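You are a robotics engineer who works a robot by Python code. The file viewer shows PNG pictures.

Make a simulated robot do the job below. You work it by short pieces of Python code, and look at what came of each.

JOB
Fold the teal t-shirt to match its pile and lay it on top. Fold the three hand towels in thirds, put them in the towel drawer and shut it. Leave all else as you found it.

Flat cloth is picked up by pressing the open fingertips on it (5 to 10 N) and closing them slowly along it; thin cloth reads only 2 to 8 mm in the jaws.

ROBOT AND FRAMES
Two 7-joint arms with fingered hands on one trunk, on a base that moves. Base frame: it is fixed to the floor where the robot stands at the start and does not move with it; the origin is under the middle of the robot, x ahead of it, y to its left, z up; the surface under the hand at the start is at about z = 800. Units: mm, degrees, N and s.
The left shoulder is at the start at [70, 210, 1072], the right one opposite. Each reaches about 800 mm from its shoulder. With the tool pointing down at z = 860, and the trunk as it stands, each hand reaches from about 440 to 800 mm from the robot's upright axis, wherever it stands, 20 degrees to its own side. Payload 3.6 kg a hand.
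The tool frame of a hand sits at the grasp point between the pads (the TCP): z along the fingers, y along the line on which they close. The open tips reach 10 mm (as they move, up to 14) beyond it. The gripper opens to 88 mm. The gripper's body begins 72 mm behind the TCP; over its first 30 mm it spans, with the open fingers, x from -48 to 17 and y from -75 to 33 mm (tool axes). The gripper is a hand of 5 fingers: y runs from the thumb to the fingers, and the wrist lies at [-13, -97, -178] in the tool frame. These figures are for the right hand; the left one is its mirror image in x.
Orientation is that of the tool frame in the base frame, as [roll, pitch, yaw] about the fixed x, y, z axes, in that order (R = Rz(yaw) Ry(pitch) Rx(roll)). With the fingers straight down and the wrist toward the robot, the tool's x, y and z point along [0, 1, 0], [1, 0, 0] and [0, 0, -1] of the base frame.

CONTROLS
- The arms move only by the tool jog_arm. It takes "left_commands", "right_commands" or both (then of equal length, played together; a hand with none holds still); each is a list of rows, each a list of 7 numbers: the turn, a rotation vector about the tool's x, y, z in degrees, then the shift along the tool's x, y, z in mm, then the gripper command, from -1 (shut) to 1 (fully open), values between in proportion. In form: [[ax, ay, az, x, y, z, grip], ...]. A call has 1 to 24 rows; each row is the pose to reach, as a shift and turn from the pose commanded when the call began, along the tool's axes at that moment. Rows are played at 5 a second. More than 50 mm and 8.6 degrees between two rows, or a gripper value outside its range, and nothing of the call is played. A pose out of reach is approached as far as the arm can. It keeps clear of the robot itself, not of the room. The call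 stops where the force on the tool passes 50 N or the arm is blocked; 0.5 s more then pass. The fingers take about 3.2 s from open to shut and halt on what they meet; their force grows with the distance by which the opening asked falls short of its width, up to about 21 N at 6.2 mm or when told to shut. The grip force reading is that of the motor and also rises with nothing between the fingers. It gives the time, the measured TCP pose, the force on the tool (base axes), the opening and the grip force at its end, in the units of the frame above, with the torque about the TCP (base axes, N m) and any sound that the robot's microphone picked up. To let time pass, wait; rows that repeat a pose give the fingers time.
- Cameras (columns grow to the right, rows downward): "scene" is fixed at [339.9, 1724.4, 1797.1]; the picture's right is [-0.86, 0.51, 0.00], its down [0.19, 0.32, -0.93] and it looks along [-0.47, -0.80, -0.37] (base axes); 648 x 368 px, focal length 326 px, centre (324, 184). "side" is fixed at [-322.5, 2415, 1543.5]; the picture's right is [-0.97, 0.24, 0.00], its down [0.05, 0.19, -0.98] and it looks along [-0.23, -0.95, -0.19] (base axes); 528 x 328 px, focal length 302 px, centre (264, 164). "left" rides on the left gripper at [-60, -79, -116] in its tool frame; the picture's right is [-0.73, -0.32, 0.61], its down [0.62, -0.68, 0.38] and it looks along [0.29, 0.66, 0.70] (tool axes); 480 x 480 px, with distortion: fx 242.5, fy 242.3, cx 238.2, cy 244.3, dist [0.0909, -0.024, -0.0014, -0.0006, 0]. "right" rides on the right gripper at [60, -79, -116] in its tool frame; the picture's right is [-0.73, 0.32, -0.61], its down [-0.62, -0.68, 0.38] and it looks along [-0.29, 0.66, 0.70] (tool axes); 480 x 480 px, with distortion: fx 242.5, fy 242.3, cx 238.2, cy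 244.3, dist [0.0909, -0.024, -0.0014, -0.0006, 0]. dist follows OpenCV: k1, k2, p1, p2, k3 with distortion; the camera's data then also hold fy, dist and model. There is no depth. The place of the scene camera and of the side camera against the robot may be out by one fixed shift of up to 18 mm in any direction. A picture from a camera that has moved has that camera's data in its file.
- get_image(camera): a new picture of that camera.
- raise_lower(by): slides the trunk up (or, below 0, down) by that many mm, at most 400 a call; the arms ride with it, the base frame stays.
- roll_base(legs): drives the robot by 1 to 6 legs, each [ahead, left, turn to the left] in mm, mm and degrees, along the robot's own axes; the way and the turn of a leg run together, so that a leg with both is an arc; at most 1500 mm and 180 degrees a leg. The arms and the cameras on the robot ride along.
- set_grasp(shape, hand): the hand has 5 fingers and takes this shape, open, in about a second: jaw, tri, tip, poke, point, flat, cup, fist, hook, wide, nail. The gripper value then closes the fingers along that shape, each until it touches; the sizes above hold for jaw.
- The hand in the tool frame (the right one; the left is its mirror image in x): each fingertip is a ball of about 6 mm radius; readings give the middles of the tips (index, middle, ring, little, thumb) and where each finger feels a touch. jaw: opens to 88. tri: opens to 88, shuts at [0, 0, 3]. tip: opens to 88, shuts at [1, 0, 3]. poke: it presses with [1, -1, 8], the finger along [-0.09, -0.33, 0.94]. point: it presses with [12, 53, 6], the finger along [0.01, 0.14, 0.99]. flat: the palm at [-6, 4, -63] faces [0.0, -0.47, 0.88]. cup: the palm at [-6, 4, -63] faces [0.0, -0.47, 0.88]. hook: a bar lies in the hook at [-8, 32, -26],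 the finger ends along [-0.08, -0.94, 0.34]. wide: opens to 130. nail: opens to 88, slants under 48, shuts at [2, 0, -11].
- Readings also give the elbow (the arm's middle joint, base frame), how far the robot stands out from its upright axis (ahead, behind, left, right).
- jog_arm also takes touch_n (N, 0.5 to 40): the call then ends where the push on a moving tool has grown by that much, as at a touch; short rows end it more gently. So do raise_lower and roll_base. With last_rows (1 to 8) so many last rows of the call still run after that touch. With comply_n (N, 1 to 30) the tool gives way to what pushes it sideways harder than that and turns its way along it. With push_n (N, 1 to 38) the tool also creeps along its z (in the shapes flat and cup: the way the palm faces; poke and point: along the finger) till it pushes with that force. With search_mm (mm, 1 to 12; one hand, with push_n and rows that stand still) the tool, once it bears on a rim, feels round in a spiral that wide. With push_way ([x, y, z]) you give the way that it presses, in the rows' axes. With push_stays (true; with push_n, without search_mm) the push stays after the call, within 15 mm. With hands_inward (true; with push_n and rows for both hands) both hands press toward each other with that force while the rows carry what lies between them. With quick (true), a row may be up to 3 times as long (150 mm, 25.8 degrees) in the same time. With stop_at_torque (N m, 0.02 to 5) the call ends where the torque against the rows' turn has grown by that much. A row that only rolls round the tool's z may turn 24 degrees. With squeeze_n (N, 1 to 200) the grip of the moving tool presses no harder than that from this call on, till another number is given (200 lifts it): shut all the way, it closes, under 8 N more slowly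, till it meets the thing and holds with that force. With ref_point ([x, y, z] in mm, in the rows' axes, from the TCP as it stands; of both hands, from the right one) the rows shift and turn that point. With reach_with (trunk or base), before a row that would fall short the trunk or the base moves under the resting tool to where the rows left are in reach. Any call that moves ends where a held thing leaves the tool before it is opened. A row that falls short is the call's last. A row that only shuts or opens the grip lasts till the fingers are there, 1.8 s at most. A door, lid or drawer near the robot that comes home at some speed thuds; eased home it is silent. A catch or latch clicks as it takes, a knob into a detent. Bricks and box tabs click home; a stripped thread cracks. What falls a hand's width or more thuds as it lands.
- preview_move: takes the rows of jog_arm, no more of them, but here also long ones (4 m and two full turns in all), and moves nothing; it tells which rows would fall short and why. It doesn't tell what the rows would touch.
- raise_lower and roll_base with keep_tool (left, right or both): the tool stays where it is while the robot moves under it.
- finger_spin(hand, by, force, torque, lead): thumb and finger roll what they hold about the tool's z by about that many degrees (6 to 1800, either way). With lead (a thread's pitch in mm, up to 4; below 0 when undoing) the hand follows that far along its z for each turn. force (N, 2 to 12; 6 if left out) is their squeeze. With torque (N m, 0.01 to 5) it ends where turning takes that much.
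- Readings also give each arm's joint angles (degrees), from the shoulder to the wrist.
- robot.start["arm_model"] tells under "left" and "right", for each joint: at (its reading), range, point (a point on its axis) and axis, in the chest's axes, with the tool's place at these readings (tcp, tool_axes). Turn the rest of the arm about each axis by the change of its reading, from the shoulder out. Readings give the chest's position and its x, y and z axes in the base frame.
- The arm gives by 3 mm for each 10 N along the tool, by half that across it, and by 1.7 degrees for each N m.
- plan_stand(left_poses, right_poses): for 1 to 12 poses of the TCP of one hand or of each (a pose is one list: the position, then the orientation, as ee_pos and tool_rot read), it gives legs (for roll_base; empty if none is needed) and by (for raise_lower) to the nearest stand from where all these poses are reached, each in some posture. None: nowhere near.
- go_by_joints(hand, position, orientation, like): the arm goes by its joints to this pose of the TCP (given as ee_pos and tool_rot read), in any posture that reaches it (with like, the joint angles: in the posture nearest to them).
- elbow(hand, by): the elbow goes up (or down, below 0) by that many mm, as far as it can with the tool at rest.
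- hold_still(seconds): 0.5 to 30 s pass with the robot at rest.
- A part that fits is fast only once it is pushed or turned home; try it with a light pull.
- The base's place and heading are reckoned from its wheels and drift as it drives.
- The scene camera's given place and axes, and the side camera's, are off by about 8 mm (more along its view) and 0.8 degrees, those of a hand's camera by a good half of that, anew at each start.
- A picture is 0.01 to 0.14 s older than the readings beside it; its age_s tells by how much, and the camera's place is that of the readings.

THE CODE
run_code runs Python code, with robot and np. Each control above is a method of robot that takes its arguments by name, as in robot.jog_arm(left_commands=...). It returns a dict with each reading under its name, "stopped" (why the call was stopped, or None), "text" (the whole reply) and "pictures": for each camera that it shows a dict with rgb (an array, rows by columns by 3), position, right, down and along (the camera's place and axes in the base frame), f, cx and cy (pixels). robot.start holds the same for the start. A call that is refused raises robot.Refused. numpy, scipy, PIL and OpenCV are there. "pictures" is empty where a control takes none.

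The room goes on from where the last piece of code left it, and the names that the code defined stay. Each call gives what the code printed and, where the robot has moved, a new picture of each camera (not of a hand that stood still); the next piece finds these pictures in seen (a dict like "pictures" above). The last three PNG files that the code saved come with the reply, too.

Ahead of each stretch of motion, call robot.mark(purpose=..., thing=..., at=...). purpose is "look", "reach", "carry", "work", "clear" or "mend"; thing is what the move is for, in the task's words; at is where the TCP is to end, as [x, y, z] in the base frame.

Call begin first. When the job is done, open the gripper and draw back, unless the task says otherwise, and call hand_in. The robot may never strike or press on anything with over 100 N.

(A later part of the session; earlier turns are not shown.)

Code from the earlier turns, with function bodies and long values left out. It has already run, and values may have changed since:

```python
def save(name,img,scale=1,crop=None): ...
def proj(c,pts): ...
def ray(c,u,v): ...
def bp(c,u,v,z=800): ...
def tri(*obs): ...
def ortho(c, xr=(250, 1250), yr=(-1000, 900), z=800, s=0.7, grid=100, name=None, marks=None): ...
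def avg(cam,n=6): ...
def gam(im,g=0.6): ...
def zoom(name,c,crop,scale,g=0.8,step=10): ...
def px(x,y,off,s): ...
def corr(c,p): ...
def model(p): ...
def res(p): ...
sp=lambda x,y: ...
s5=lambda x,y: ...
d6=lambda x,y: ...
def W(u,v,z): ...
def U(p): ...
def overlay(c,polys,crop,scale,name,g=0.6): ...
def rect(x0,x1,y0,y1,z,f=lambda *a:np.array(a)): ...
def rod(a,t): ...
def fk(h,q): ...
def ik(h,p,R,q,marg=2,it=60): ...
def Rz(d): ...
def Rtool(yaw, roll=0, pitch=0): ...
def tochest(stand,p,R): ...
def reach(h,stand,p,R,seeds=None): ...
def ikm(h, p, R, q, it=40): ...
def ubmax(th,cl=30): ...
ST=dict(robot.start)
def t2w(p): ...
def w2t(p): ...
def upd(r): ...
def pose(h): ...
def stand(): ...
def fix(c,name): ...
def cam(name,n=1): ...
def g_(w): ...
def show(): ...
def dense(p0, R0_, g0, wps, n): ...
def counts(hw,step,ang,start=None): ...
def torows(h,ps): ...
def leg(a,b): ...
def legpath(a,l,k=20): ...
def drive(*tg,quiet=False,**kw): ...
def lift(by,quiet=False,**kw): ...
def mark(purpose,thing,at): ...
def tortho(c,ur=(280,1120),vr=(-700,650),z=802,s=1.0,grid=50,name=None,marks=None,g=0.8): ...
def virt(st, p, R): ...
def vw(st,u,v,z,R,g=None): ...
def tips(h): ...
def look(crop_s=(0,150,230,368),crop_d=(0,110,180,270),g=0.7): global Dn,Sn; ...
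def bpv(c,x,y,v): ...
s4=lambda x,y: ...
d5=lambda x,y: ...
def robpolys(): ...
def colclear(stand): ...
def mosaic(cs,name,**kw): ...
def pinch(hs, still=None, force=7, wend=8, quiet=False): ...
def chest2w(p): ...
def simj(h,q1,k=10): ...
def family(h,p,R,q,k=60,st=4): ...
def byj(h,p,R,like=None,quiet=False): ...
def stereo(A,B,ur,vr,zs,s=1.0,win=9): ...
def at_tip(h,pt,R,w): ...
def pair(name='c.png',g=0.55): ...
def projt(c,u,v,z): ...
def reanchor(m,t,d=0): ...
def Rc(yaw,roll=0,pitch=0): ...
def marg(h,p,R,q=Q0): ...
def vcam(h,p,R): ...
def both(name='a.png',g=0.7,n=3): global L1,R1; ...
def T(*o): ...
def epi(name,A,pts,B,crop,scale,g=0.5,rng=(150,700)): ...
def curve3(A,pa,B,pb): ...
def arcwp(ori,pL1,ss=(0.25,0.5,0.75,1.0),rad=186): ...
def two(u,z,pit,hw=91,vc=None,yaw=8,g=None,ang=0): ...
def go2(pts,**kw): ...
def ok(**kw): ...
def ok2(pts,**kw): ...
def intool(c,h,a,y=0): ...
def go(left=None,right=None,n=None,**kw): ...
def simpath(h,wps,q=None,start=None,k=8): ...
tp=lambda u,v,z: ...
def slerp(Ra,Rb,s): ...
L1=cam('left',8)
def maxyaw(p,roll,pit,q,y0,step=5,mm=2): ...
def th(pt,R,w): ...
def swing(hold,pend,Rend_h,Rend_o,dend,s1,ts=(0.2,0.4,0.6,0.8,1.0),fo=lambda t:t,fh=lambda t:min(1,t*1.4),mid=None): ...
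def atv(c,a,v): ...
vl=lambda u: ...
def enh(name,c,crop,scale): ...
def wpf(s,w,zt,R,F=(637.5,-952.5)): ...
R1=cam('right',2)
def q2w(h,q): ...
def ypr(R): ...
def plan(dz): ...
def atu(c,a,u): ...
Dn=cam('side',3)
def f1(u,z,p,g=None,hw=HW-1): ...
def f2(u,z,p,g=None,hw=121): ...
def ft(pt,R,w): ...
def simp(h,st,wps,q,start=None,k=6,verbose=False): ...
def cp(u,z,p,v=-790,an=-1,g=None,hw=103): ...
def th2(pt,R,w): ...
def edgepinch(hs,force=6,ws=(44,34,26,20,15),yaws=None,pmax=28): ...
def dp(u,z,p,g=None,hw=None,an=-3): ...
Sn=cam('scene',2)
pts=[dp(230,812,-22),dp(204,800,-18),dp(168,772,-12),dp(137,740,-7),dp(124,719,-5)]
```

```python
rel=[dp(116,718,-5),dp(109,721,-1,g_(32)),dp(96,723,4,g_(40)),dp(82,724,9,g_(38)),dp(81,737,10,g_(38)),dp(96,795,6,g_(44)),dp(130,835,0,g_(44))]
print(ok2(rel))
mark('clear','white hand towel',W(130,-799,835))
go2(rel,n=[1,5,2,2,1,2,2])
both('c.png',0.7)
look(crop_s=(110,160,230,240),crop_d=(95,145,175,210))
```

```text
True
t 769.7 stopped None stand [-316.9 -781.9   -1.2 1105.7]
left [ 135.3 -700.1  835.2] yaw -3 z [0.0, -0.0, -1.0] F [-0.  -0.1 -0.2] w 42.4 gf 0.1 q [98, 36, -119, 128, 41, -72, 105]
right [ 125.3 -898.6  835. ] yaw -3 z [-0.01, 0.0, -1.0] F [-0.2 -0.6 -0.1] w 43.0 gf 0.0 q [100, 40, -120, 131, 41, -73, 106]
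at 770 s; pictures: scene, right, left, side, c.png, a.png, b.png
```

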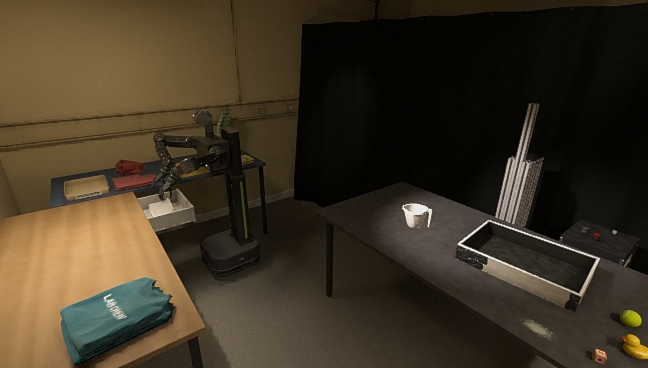

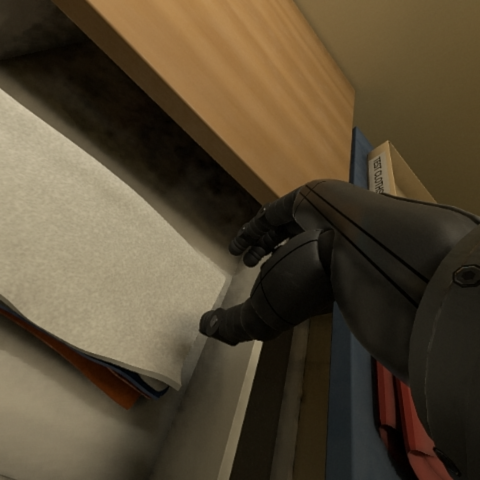

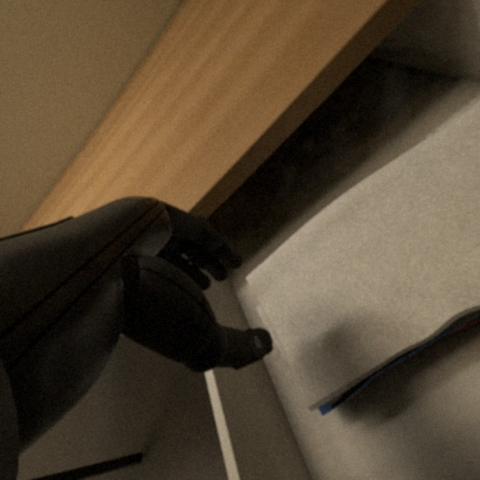

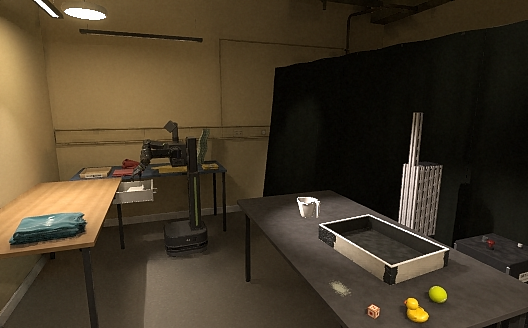

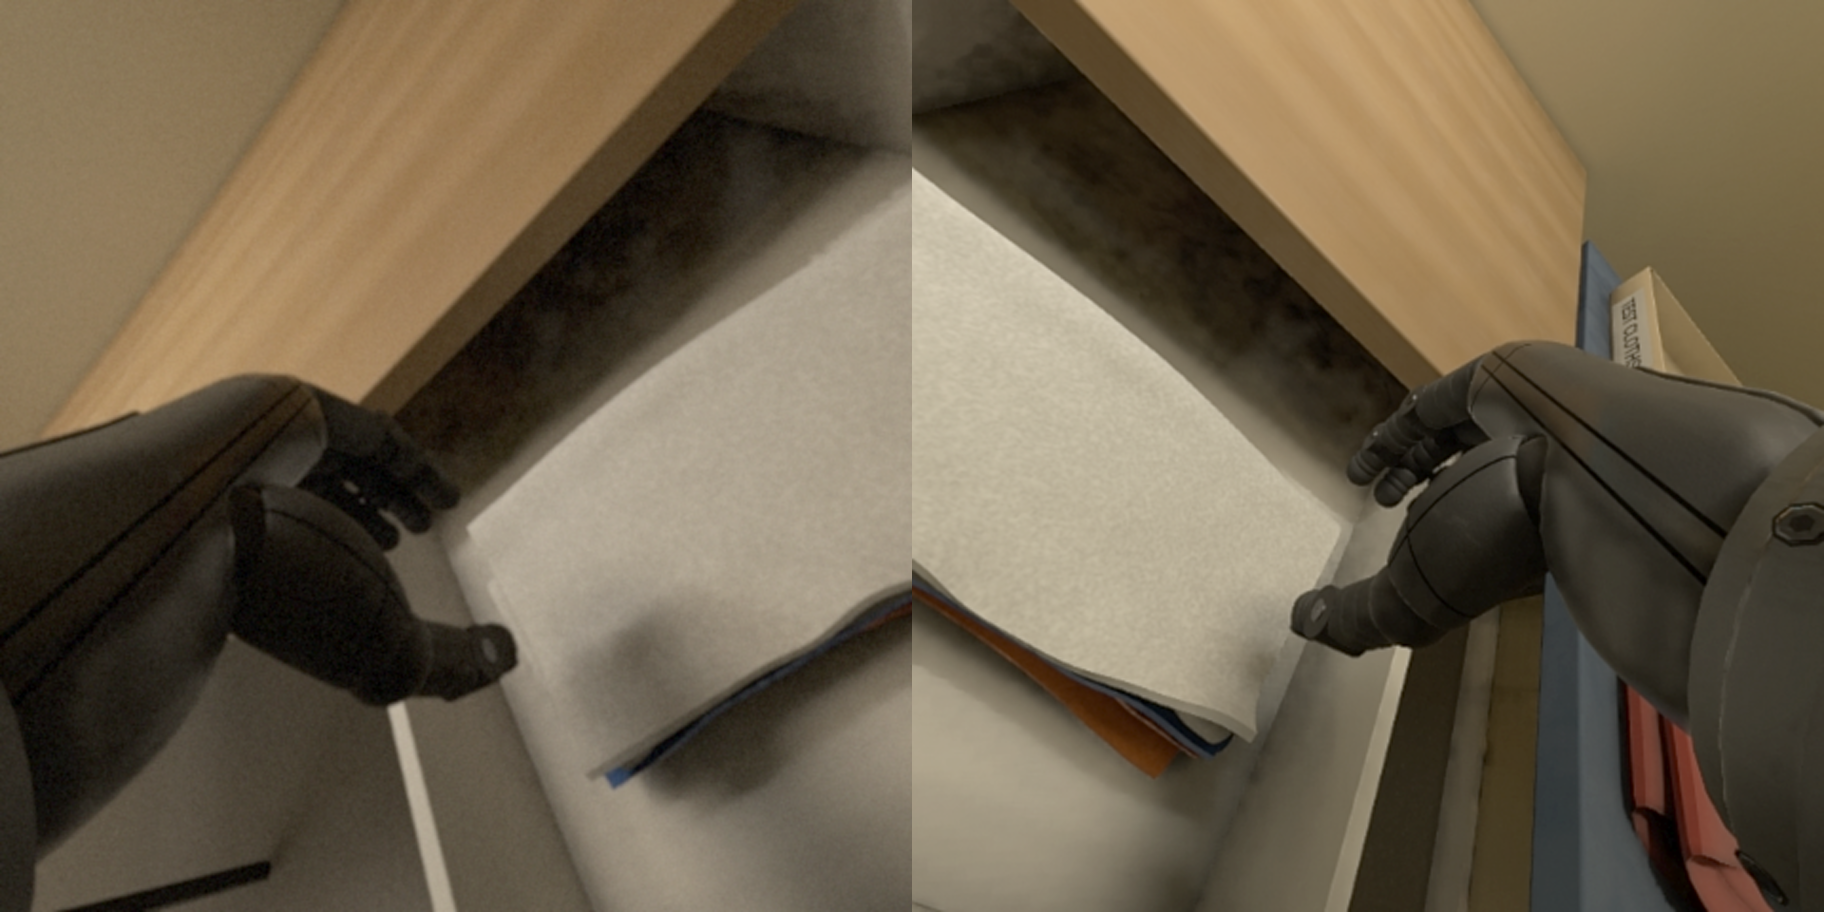

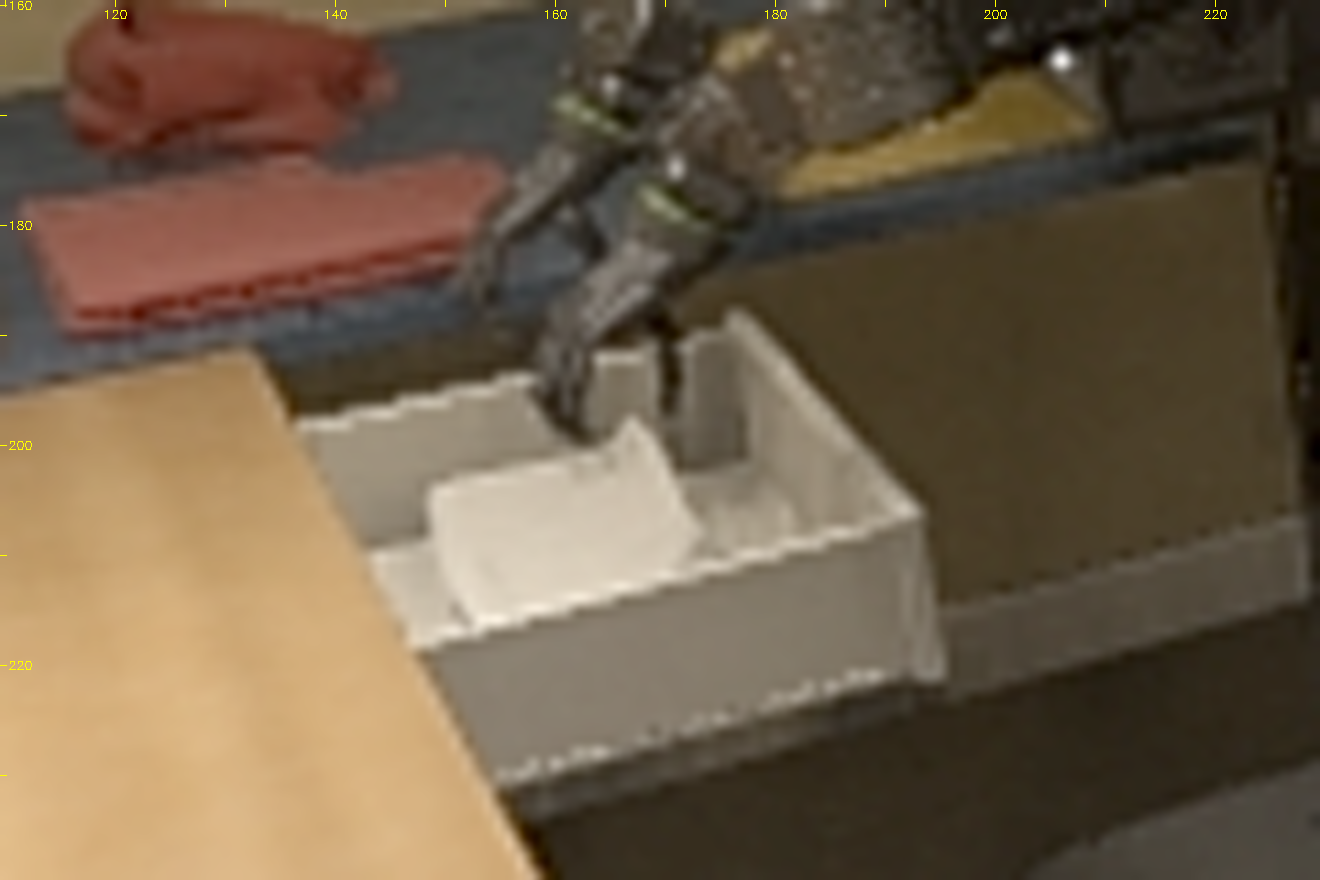

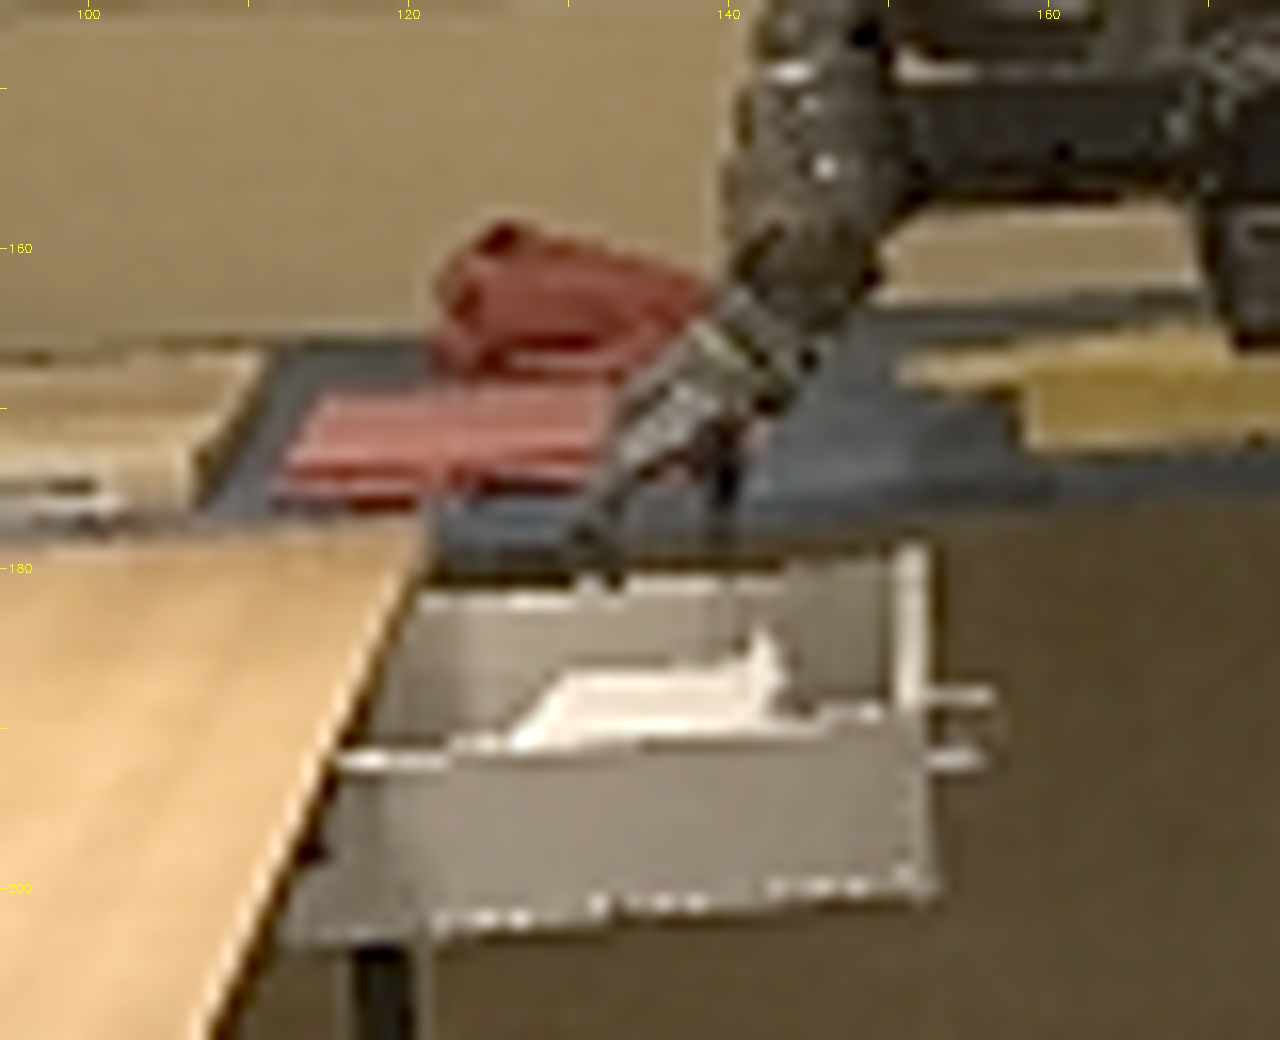

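```python
print('stack top',[atv(Dn,p,-950).tolist() for p in[(130,186.5),(138,186),(142.2,183.7)]],'corner tri',T((Dn,142.2,183.8),(R1,179,389)),T((Sn,166.8,197.6),(R1,179,389)))
print('white',[U(bp(L1,*p,704)).round().tolist()[:2] for p in[(246,277),(311,409),(479,305),(479,97)]],[U(bp(R1,*p,704)).round().tolist()[:2] for p in[(226,277),(0,88),(0,296)]])
print('table underside',atu(R1,(53,0),297),atu(R1,(262,205),293))
print('rear table leg',U(bp(Sn,328.5,296,0)),'corner',U(bp(Sn,316.5,212,800)),'curtain',U(bp(Sn,296,199,0)),U(bp(Sn,320,205,0)),'side table leg',U(bp(Sn,264.5,233,0)))
print({k:v for k,v in ST.items() if 'stand' in k or 'out' in k})
```

```text
stack top [[228.0, -950.0, 713.0], [150.0, -950.0, 711.0], [107.0, -950.0, 732.0]] corner tri (array([  93.4, -941.8,  731.3]), array([13.2, 13.2])) (array([  92.7, -948.7,  724.6]), array([12., 12.]))
white [[241.0, -654.0], [88.0, -650.0], [88.0, -802.0], [219.0, -939.0]] [[215.0, -957.0], [243.0, -671.0], [91.0, -795.0]]
table underside [ 297. -673.  777.] [ 293. -936.  771.]
rear table leg [-749.9   43.4    0. ] corner [-614.7   75.7  800. ] curtain [-1539.3 -1675.8    -0. ] [-1684.9 -1339.5     0. ] side table leg [ -798.4 -1138.3     0. ]
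{'stands out': [500.0, 270.0, 440.0, 460.0], "left joints allow a turn about the tool's z of": [60.0, -110.0], "right joints allow a turn about the tool's z of": [100.0, -60.0], 'right hand out of reach, approached as far as the arm can': 'row 5 (row 5: joint 1, 6 at its end (1 is at the shoulder); short by 7.0 mm and 1.0 degrees)', 'left hand out of reach, approached as far as the arm can': 'row 3 (row 3: joint 3, 6 at its end (1 is at the shoulder); short by 15.0 mm and 3.0 degrees)'}
at 770 s; pictures: none, as the robot has not moved
```

```python
mark('reach','towel drawer handle',W(-40,-793,688))
drive((-440,-782,-1.5),quiet=True);show()
Rg=Rtool(-2,0,-32);zt=Rg[:,2];B=W(-44.5,-795,693)
Rr=Rtool(5,0,-8)
for wl in ([(W(-25,-725,825),Rtool(-6,0,-12),g_(40)),(W(-65,-770,780),Rtool(-4,0,-24),g_(38)),(B-55*zt,Rg,g_(38))],
           [(W(0,-715,835),Rtool(-6,0,-25),g_(40)),(W(-50,-750,800),Rtool(-3,0,-42),g_(38)),(B-55*zt,Rg,g_(38))]):
    full=wl+[(B+6*zt,Rg,None)]+[(B+6*zt+W(d,-0.03*d,0),Rg,None) for d in(100,200,302)]
    print(ok(left=full))
```

```text
t 771.3 stopped None stand [-438.9 -778.7   -1.3 1105.7]
left [  11.7 -702.1  836.1] yaw -3 z [0.0, 0.0, -1.0] F [ 0.2 -0.6  0.4] w 42.4 gf 0.0 q [98, 36, -119, 128, 41, -73, 105]
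right [   0.9 -900.7  835.8] yaw -3 z [-0.0, 0.0, -1.0] F [0.3 0.2 0.1] w 43.0 gf 0.0 q [100, 40, -120, 131, 41, -73, 106]
left hand would fall short: row 3, 4, 5, 6, 7, 8, 9, 10, 11, 12 (row 3: joint 3, 6 at its end (1 is at the shoulder); short by 10.0 mm and 2.0 degrees; another posture of the arm reaches the last pose; with reach_with the robot looks for a place from which the rows are in reach)
False
left hand would fall short: row 4, 5, 6, 7, 8, 9, 10, 11, 12, 13, 14, 15 (row 4: joint 3, 6 at its end (1 is at the shoulder); short by 3.0 mm and 4.0 degrees; another posture of the arm reaches the last pose; with reach_with the robot looks for a place from which the rows are in reach)
False
at 771 s; pictures: scene, right, left, side
```

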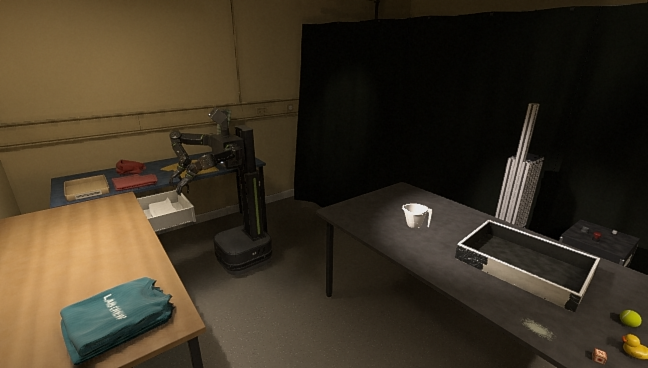

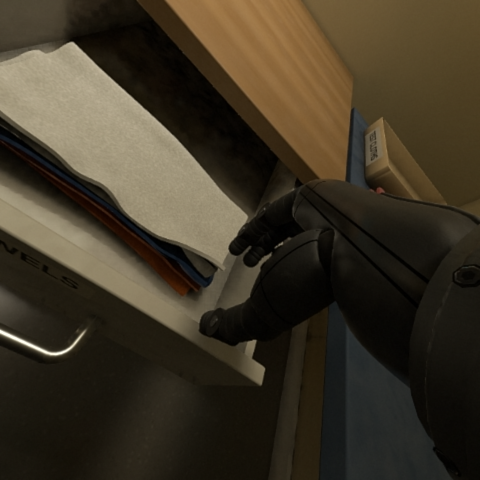

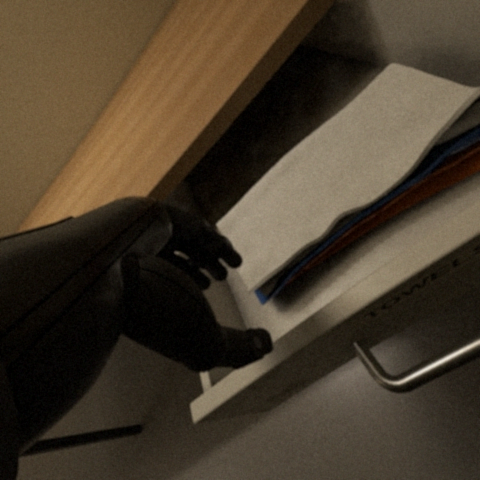

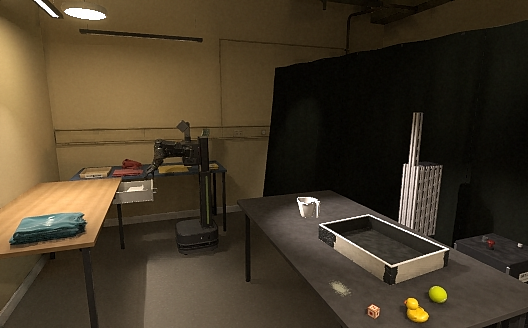

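```python
both('c.png',0.55)
print('bar',[U(bp(L1,*p,696)).round().tolist()[:2] for p in[(357,345),(385,381),(400,383),(479,346)]],[U(bp(R1,*p,696)).round().tolist()[:2] for p in[(0,331),(45,353),(70,350),(88,322)]])
print('panel top outer',[U(bp(L1,*p,764)).round().tolist()[:2] for p in[(196,420),(479,233)]],[U(bp(R1,*p,764)).round().tolist()[:2] for p in[(0,227),(260,384)]])
B=W(-44.5,-775,693)
for pit,yw in[(-22,-12),(-18,-12),(-25,-20),(-20,-20),(-15,-15)]:
    Rg=Rtool(yw,0,pit);zt=Rg[:,2]
    wl=[(W(-25,-725,820),Rtool(yw/2-2,0,-6),g_(36)),(W(-62,-760,785),Rtool(yw,0,-12),g_(32)),(B-50*zt,Rg,g_(32))]
    full=wl+[(B+5*zt,Rg,None)]+[(B+5*zt+W(d,-0.03*d,0),Rtool(yw,0,max(-32,pit-d/15)),None) for d in(100,200,302)]
    print(pit,yw,ok(left=full))
```

```text
bar [[-14.0, -717.0], [-45.0, -717.0], [-50.0, -725.0], [-54.0, -784.0]] [[-50.0, -812.0], [-53.0, -844.0], [-45.0, -858.0], [-22.0, -856.0]]
panel top outer [[-5.0, -576.0], [-15.0, -824.0]] [[-11.0, -781.0], [-20.0, -1000.0]]
left hand would fall short: row 5, 6, 7, 8, 9, 10 (row 5: joint 3, 6 at its end (1 is at the shoulder); short by 17.0 mm and 4.0 degrees; another posture of the arm reaches the last pose; with reach_with the robot looks for a place from which the rows are in reach)
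-22 -12 False
left hand would fall short: row 5, 6, 7, 8 (row 5: joint 3, 6 at its end (1 is at the shoulder); short by 12.0 mm and 2.0 degrees; another posture of the arm reaches the last pose; with reach_with the robot looks for a place from which the rows are in reach)
-18 -12 False
left hand would fall short: row 5, 6, 7, 8, 9 (row 5: joint 3, 6 at its end (1 is at the shoulder); short by 12.0 mm and 3.0 degrees; another posture of the arm reaches the last pose; with reach_with the robot looks for a place from which the rows are in reach)
-25 -20 False
left hand would fall short: row 6, 7, 8 (row 6: joint 3, 6 at its end (1 is at the shoulder); short by 23.0 mm and 5.0 degrees; another posture of the arm reaches the last pose; with reach_with the robot looks for a place from which the rows are in reach)
-20 -20 False
left hand would fall short: row 6 (row 6: joint 3, 6 at its end (1 is at the shoulder); short by 12.0 mm and 1.0 degrees; another posture of the arm reaches the last pose; with reach_with the robot looks for a place from which the rows are in reach)
-15 -15 False
at 771 s; pictures: scene, side, c.png
```

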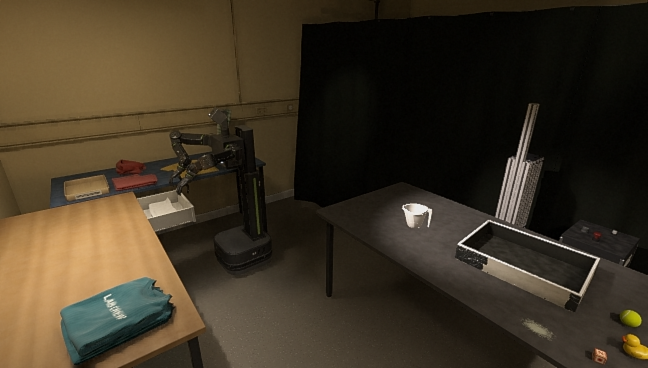

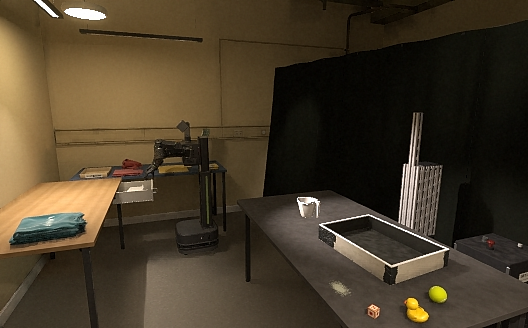

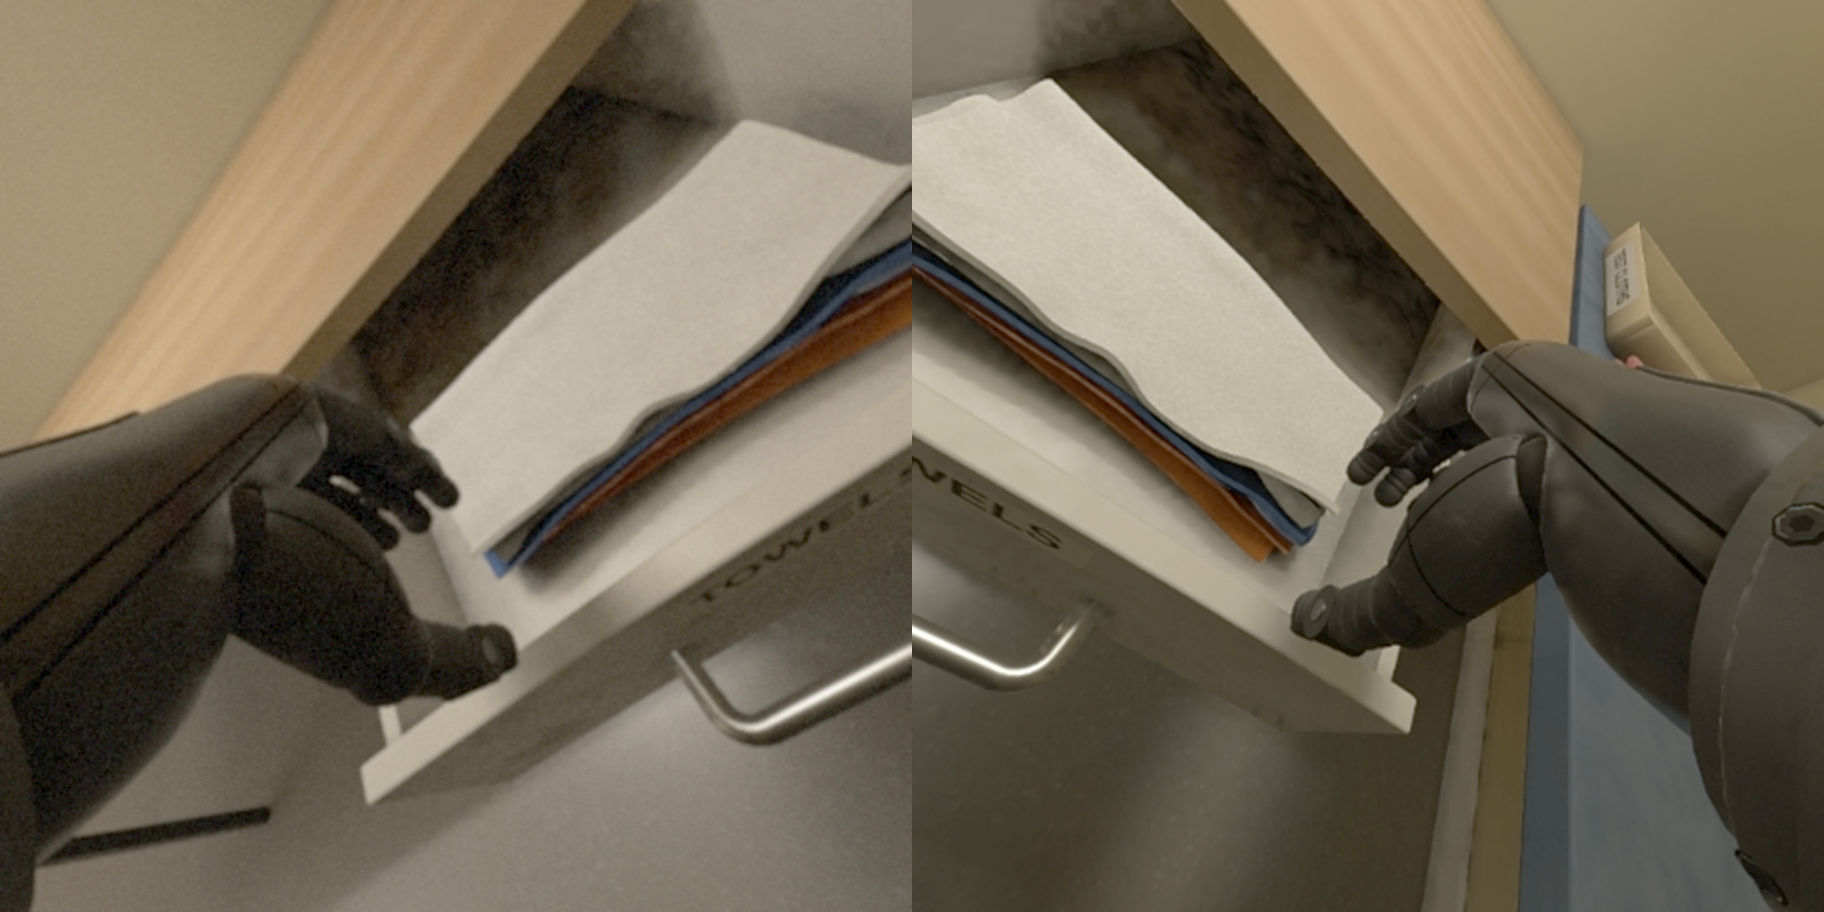

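```python
def sh(u,z,p,g=None,v0=-655,yw=-2): return (W(u,v0-0.03*(u+10),z),Rtool(yw,0,p),g)
for v0,p0 in[(-655,-15),(-655,-20),(-650,-10)]:
    app=[sh(-35,815,-5,g_(26),-680),sh(-56,775,p0+4,g_(10),v0-5),sh(-55,708,p0,-1,v0)]
    push=[sh(-36,705,p0,None,v0),sh(60,705,-26,None,v0),sh(160,705,-38,None,v0),sh(250,705,-45,None,v0),sh(288,705,-45,None,v0)]
    print(v0,p0,ok(left=app+push))
```

```text
left hand would fall short: row 4, 5, 6, 7, 8 (row 4: joint 3, 6 at its end (1 is at the shoulder); short by 13.0 mm and 2.0 degrees; another posture of the arm reaches the last pose; with reach_with the robot looks for a place from which the rows are in reach)
-655 -15 False
left hand would fall short: row 4, 5, 6, 7, 8, 9 (row 4: joint 3, 6 at its end (1 is at the shoulder); short by 25.0 mm and 6.0 degrees; another posture of the arm reaches the last pose; with reach_with the robot looks for a place from which the rows are in reach)
-655 -20 False
-650 -10 True
at 771 s; pictures: scene, side
```

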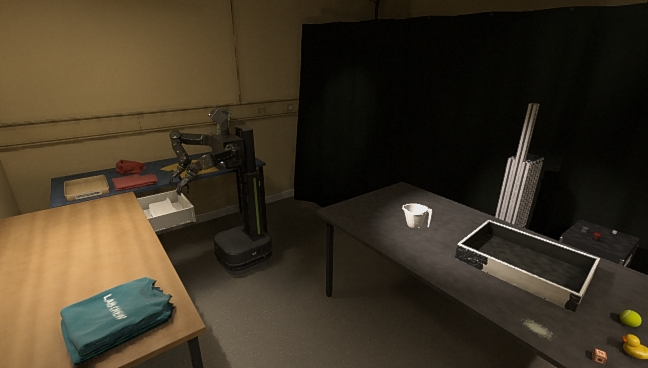

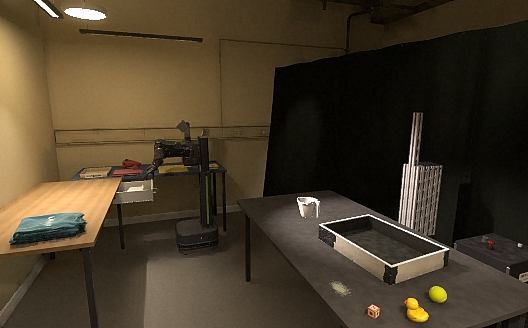

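```python
v0=-650
app=[sh(-36,815,-4,g_(26),-680),sh(-59,775,-6,g_(10),v0-5),sh(-59,708,-9,-1,v0)]
push=[sh(-36,705,-10,None,v0),sh(60,705,-26,None,v0),sh(160,705,-38,None,v0),sh(232,705,-45,None,v0),sh(245,705,-45,None,v0)]
print(ok(left=app+push))
mark('reach','towel drawer',W(-50,-650,706))
go(left=app,n=[3,2,3],quiet=True);print(ST['stopped'],U(pose('left')[0]),ST['left_force'])
assert not ST['stopped']
mark('work','towel drawer',W(281,-659,705))
go(left=push,n=[3,6,6,5,2])
both('c.png',0.55)
look(crop_s=(100,160,220,250),crop_d=(95,145,175,215))
```

```text
True
None [ -57.8 -648.5  707. ] [0.6, -0.2, 0.0]
t 779.0 stopped None stand [-438.9 -778.7   -1.3 1104.9]
left [ 244.9 -657.6  707.3] yaw -2 z [0.71, -0.02, -0.7] F [-1.7  1.7 -1.4] w 0.0 gf 3.0 q [62, 22, -113, 64, -34, -56, 134]
right [   2.  -900.7  835.1] yaw -3 z [-0.01, 0.0, -1.0] F [-0.2 -0.1  0. ] w 43.0 gf 0.0 q [99, 40, -120, 131, 41, -74, 106]
at 779 s; pictures: scene, left, side, c.png, a.png, b.png
```

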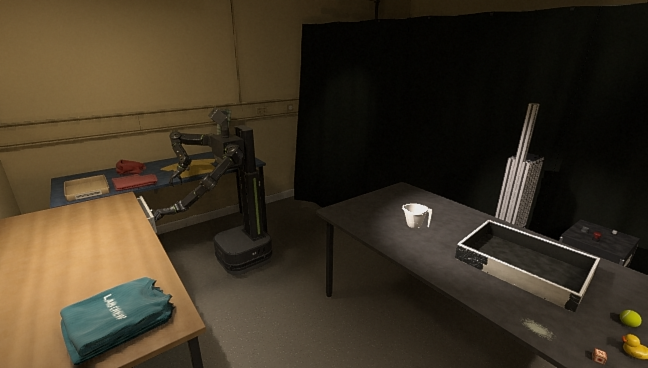

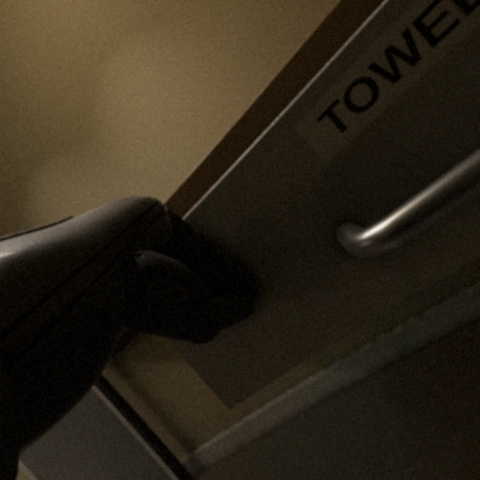

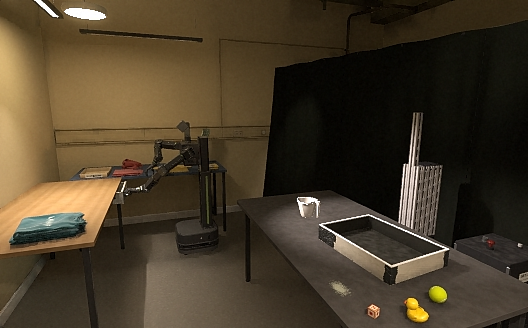

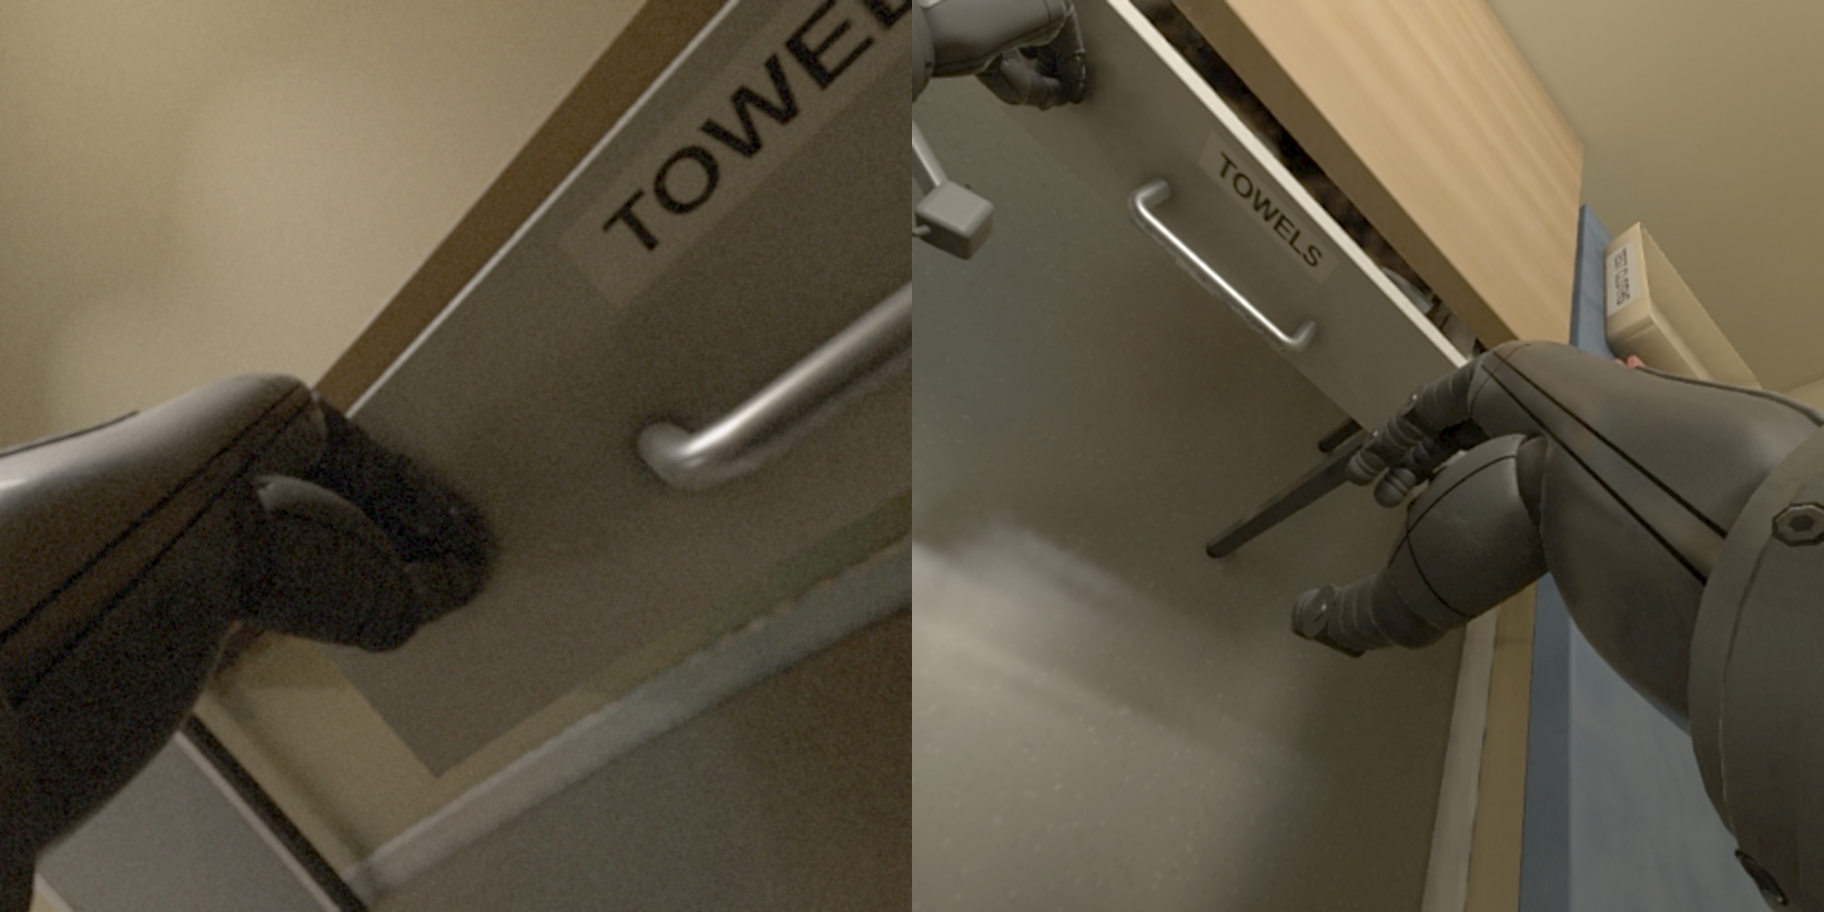

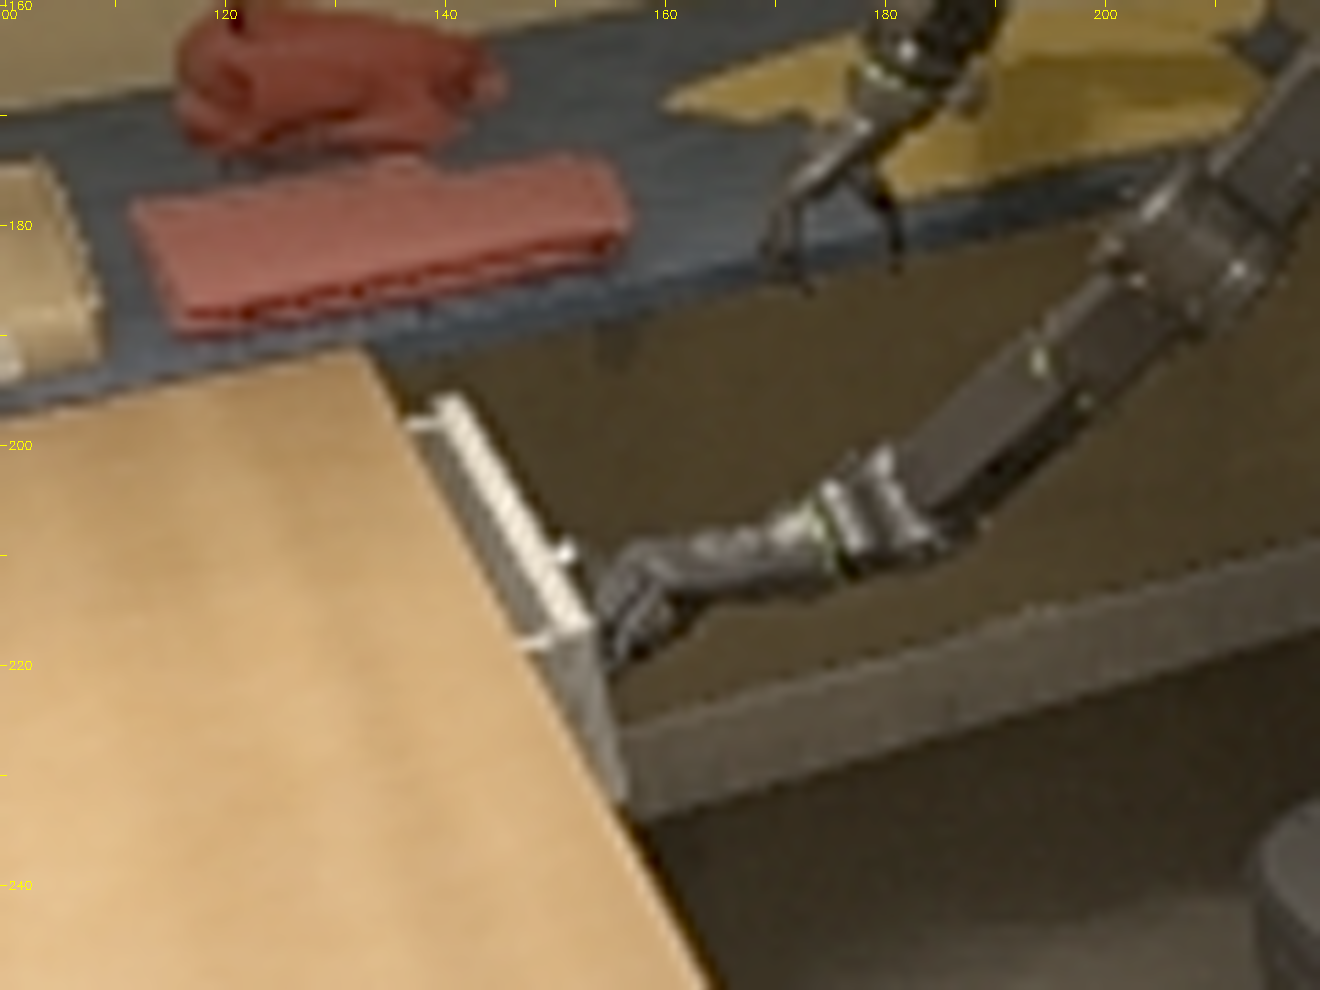

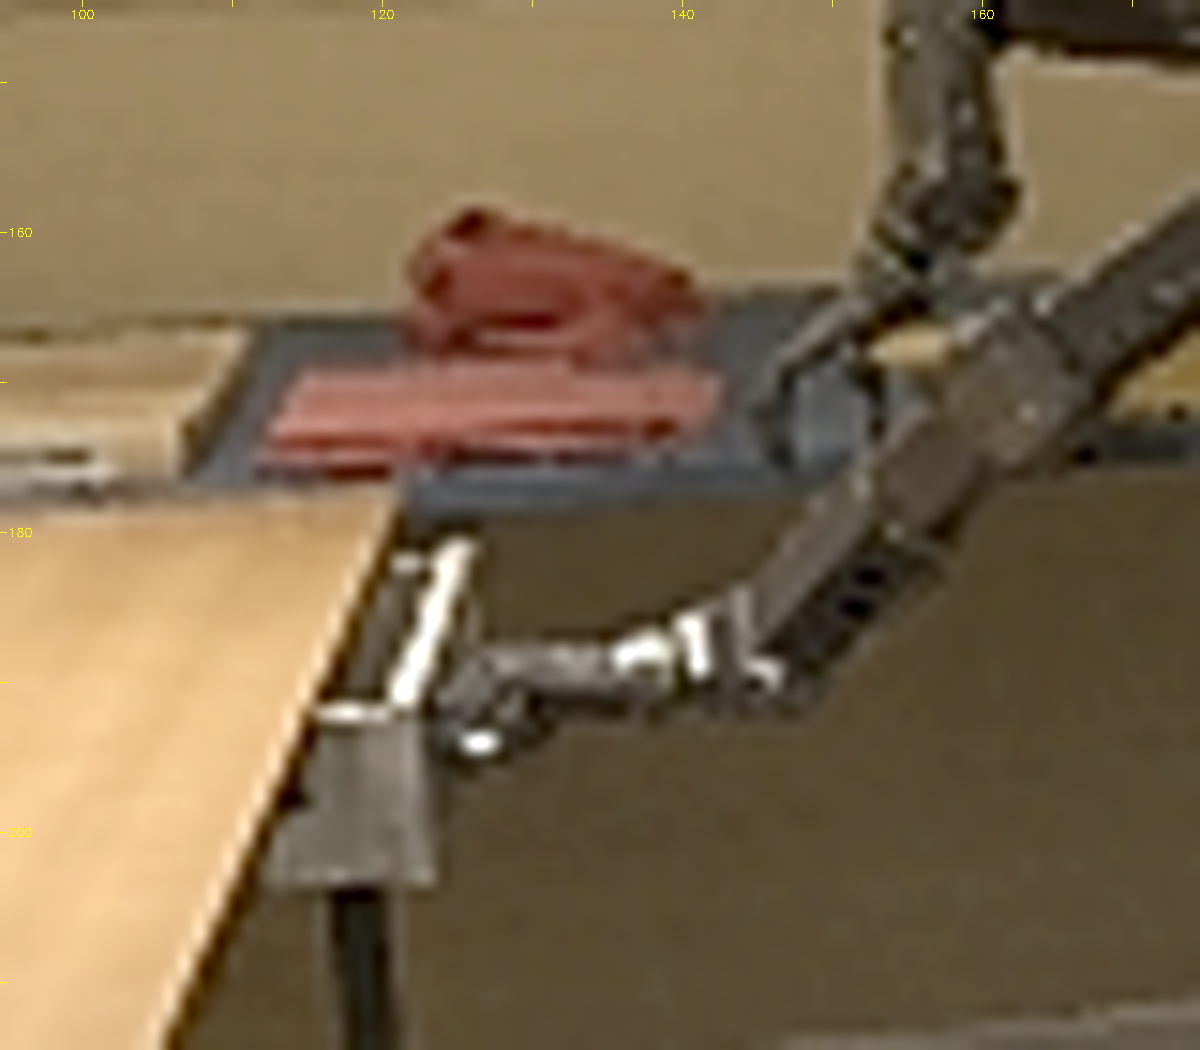

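```python
r=go(left=[sh(298,706,-46,None,v0)],n=[12],touch_n=11)
print([l for l in r['text'].split('\n') if 'sound' in l.lower() or 'stop' in l.lower() or 'heard' in l.lower()])
both('c.png',0.55)
look(crop_s=(100,160,220,250),crop_d=(95,145,175,215))
```

```text
t 781.9 stopped stopped in row 12 (left hand): the force on the tool changed by as much as was asked; the commanded pose now lies on the row's line, as far along as the tool got stand [-438.8 -778.7   -1.3 1104.9]
left [ 287.7 -659.1  707.2] yaw -2 z [0.72, -0.02, -0.69] F [-6.   1.5  1.1] w 0.3 gf 3.0 q [61, 15, -110, 45, -38, -46, 140]
right [   1.7 -901.   835.1] yaw -3 z [-0.01, 0.0, -1.0] F [-0.5 -0.3  0.5] w 43.0 gf 0.1 q [99, 40, -120, 131, 41, -74, 106]
['heard: thud', 'stops so far: 2', "stopped in row 12 (left hand): the force on the tool changed by as much as was asked; the commanded pose now lies on the row's line, as far along as the tool got"]
at 782 s; pictures: scene, left, side, c.png, a.png, b.png
```

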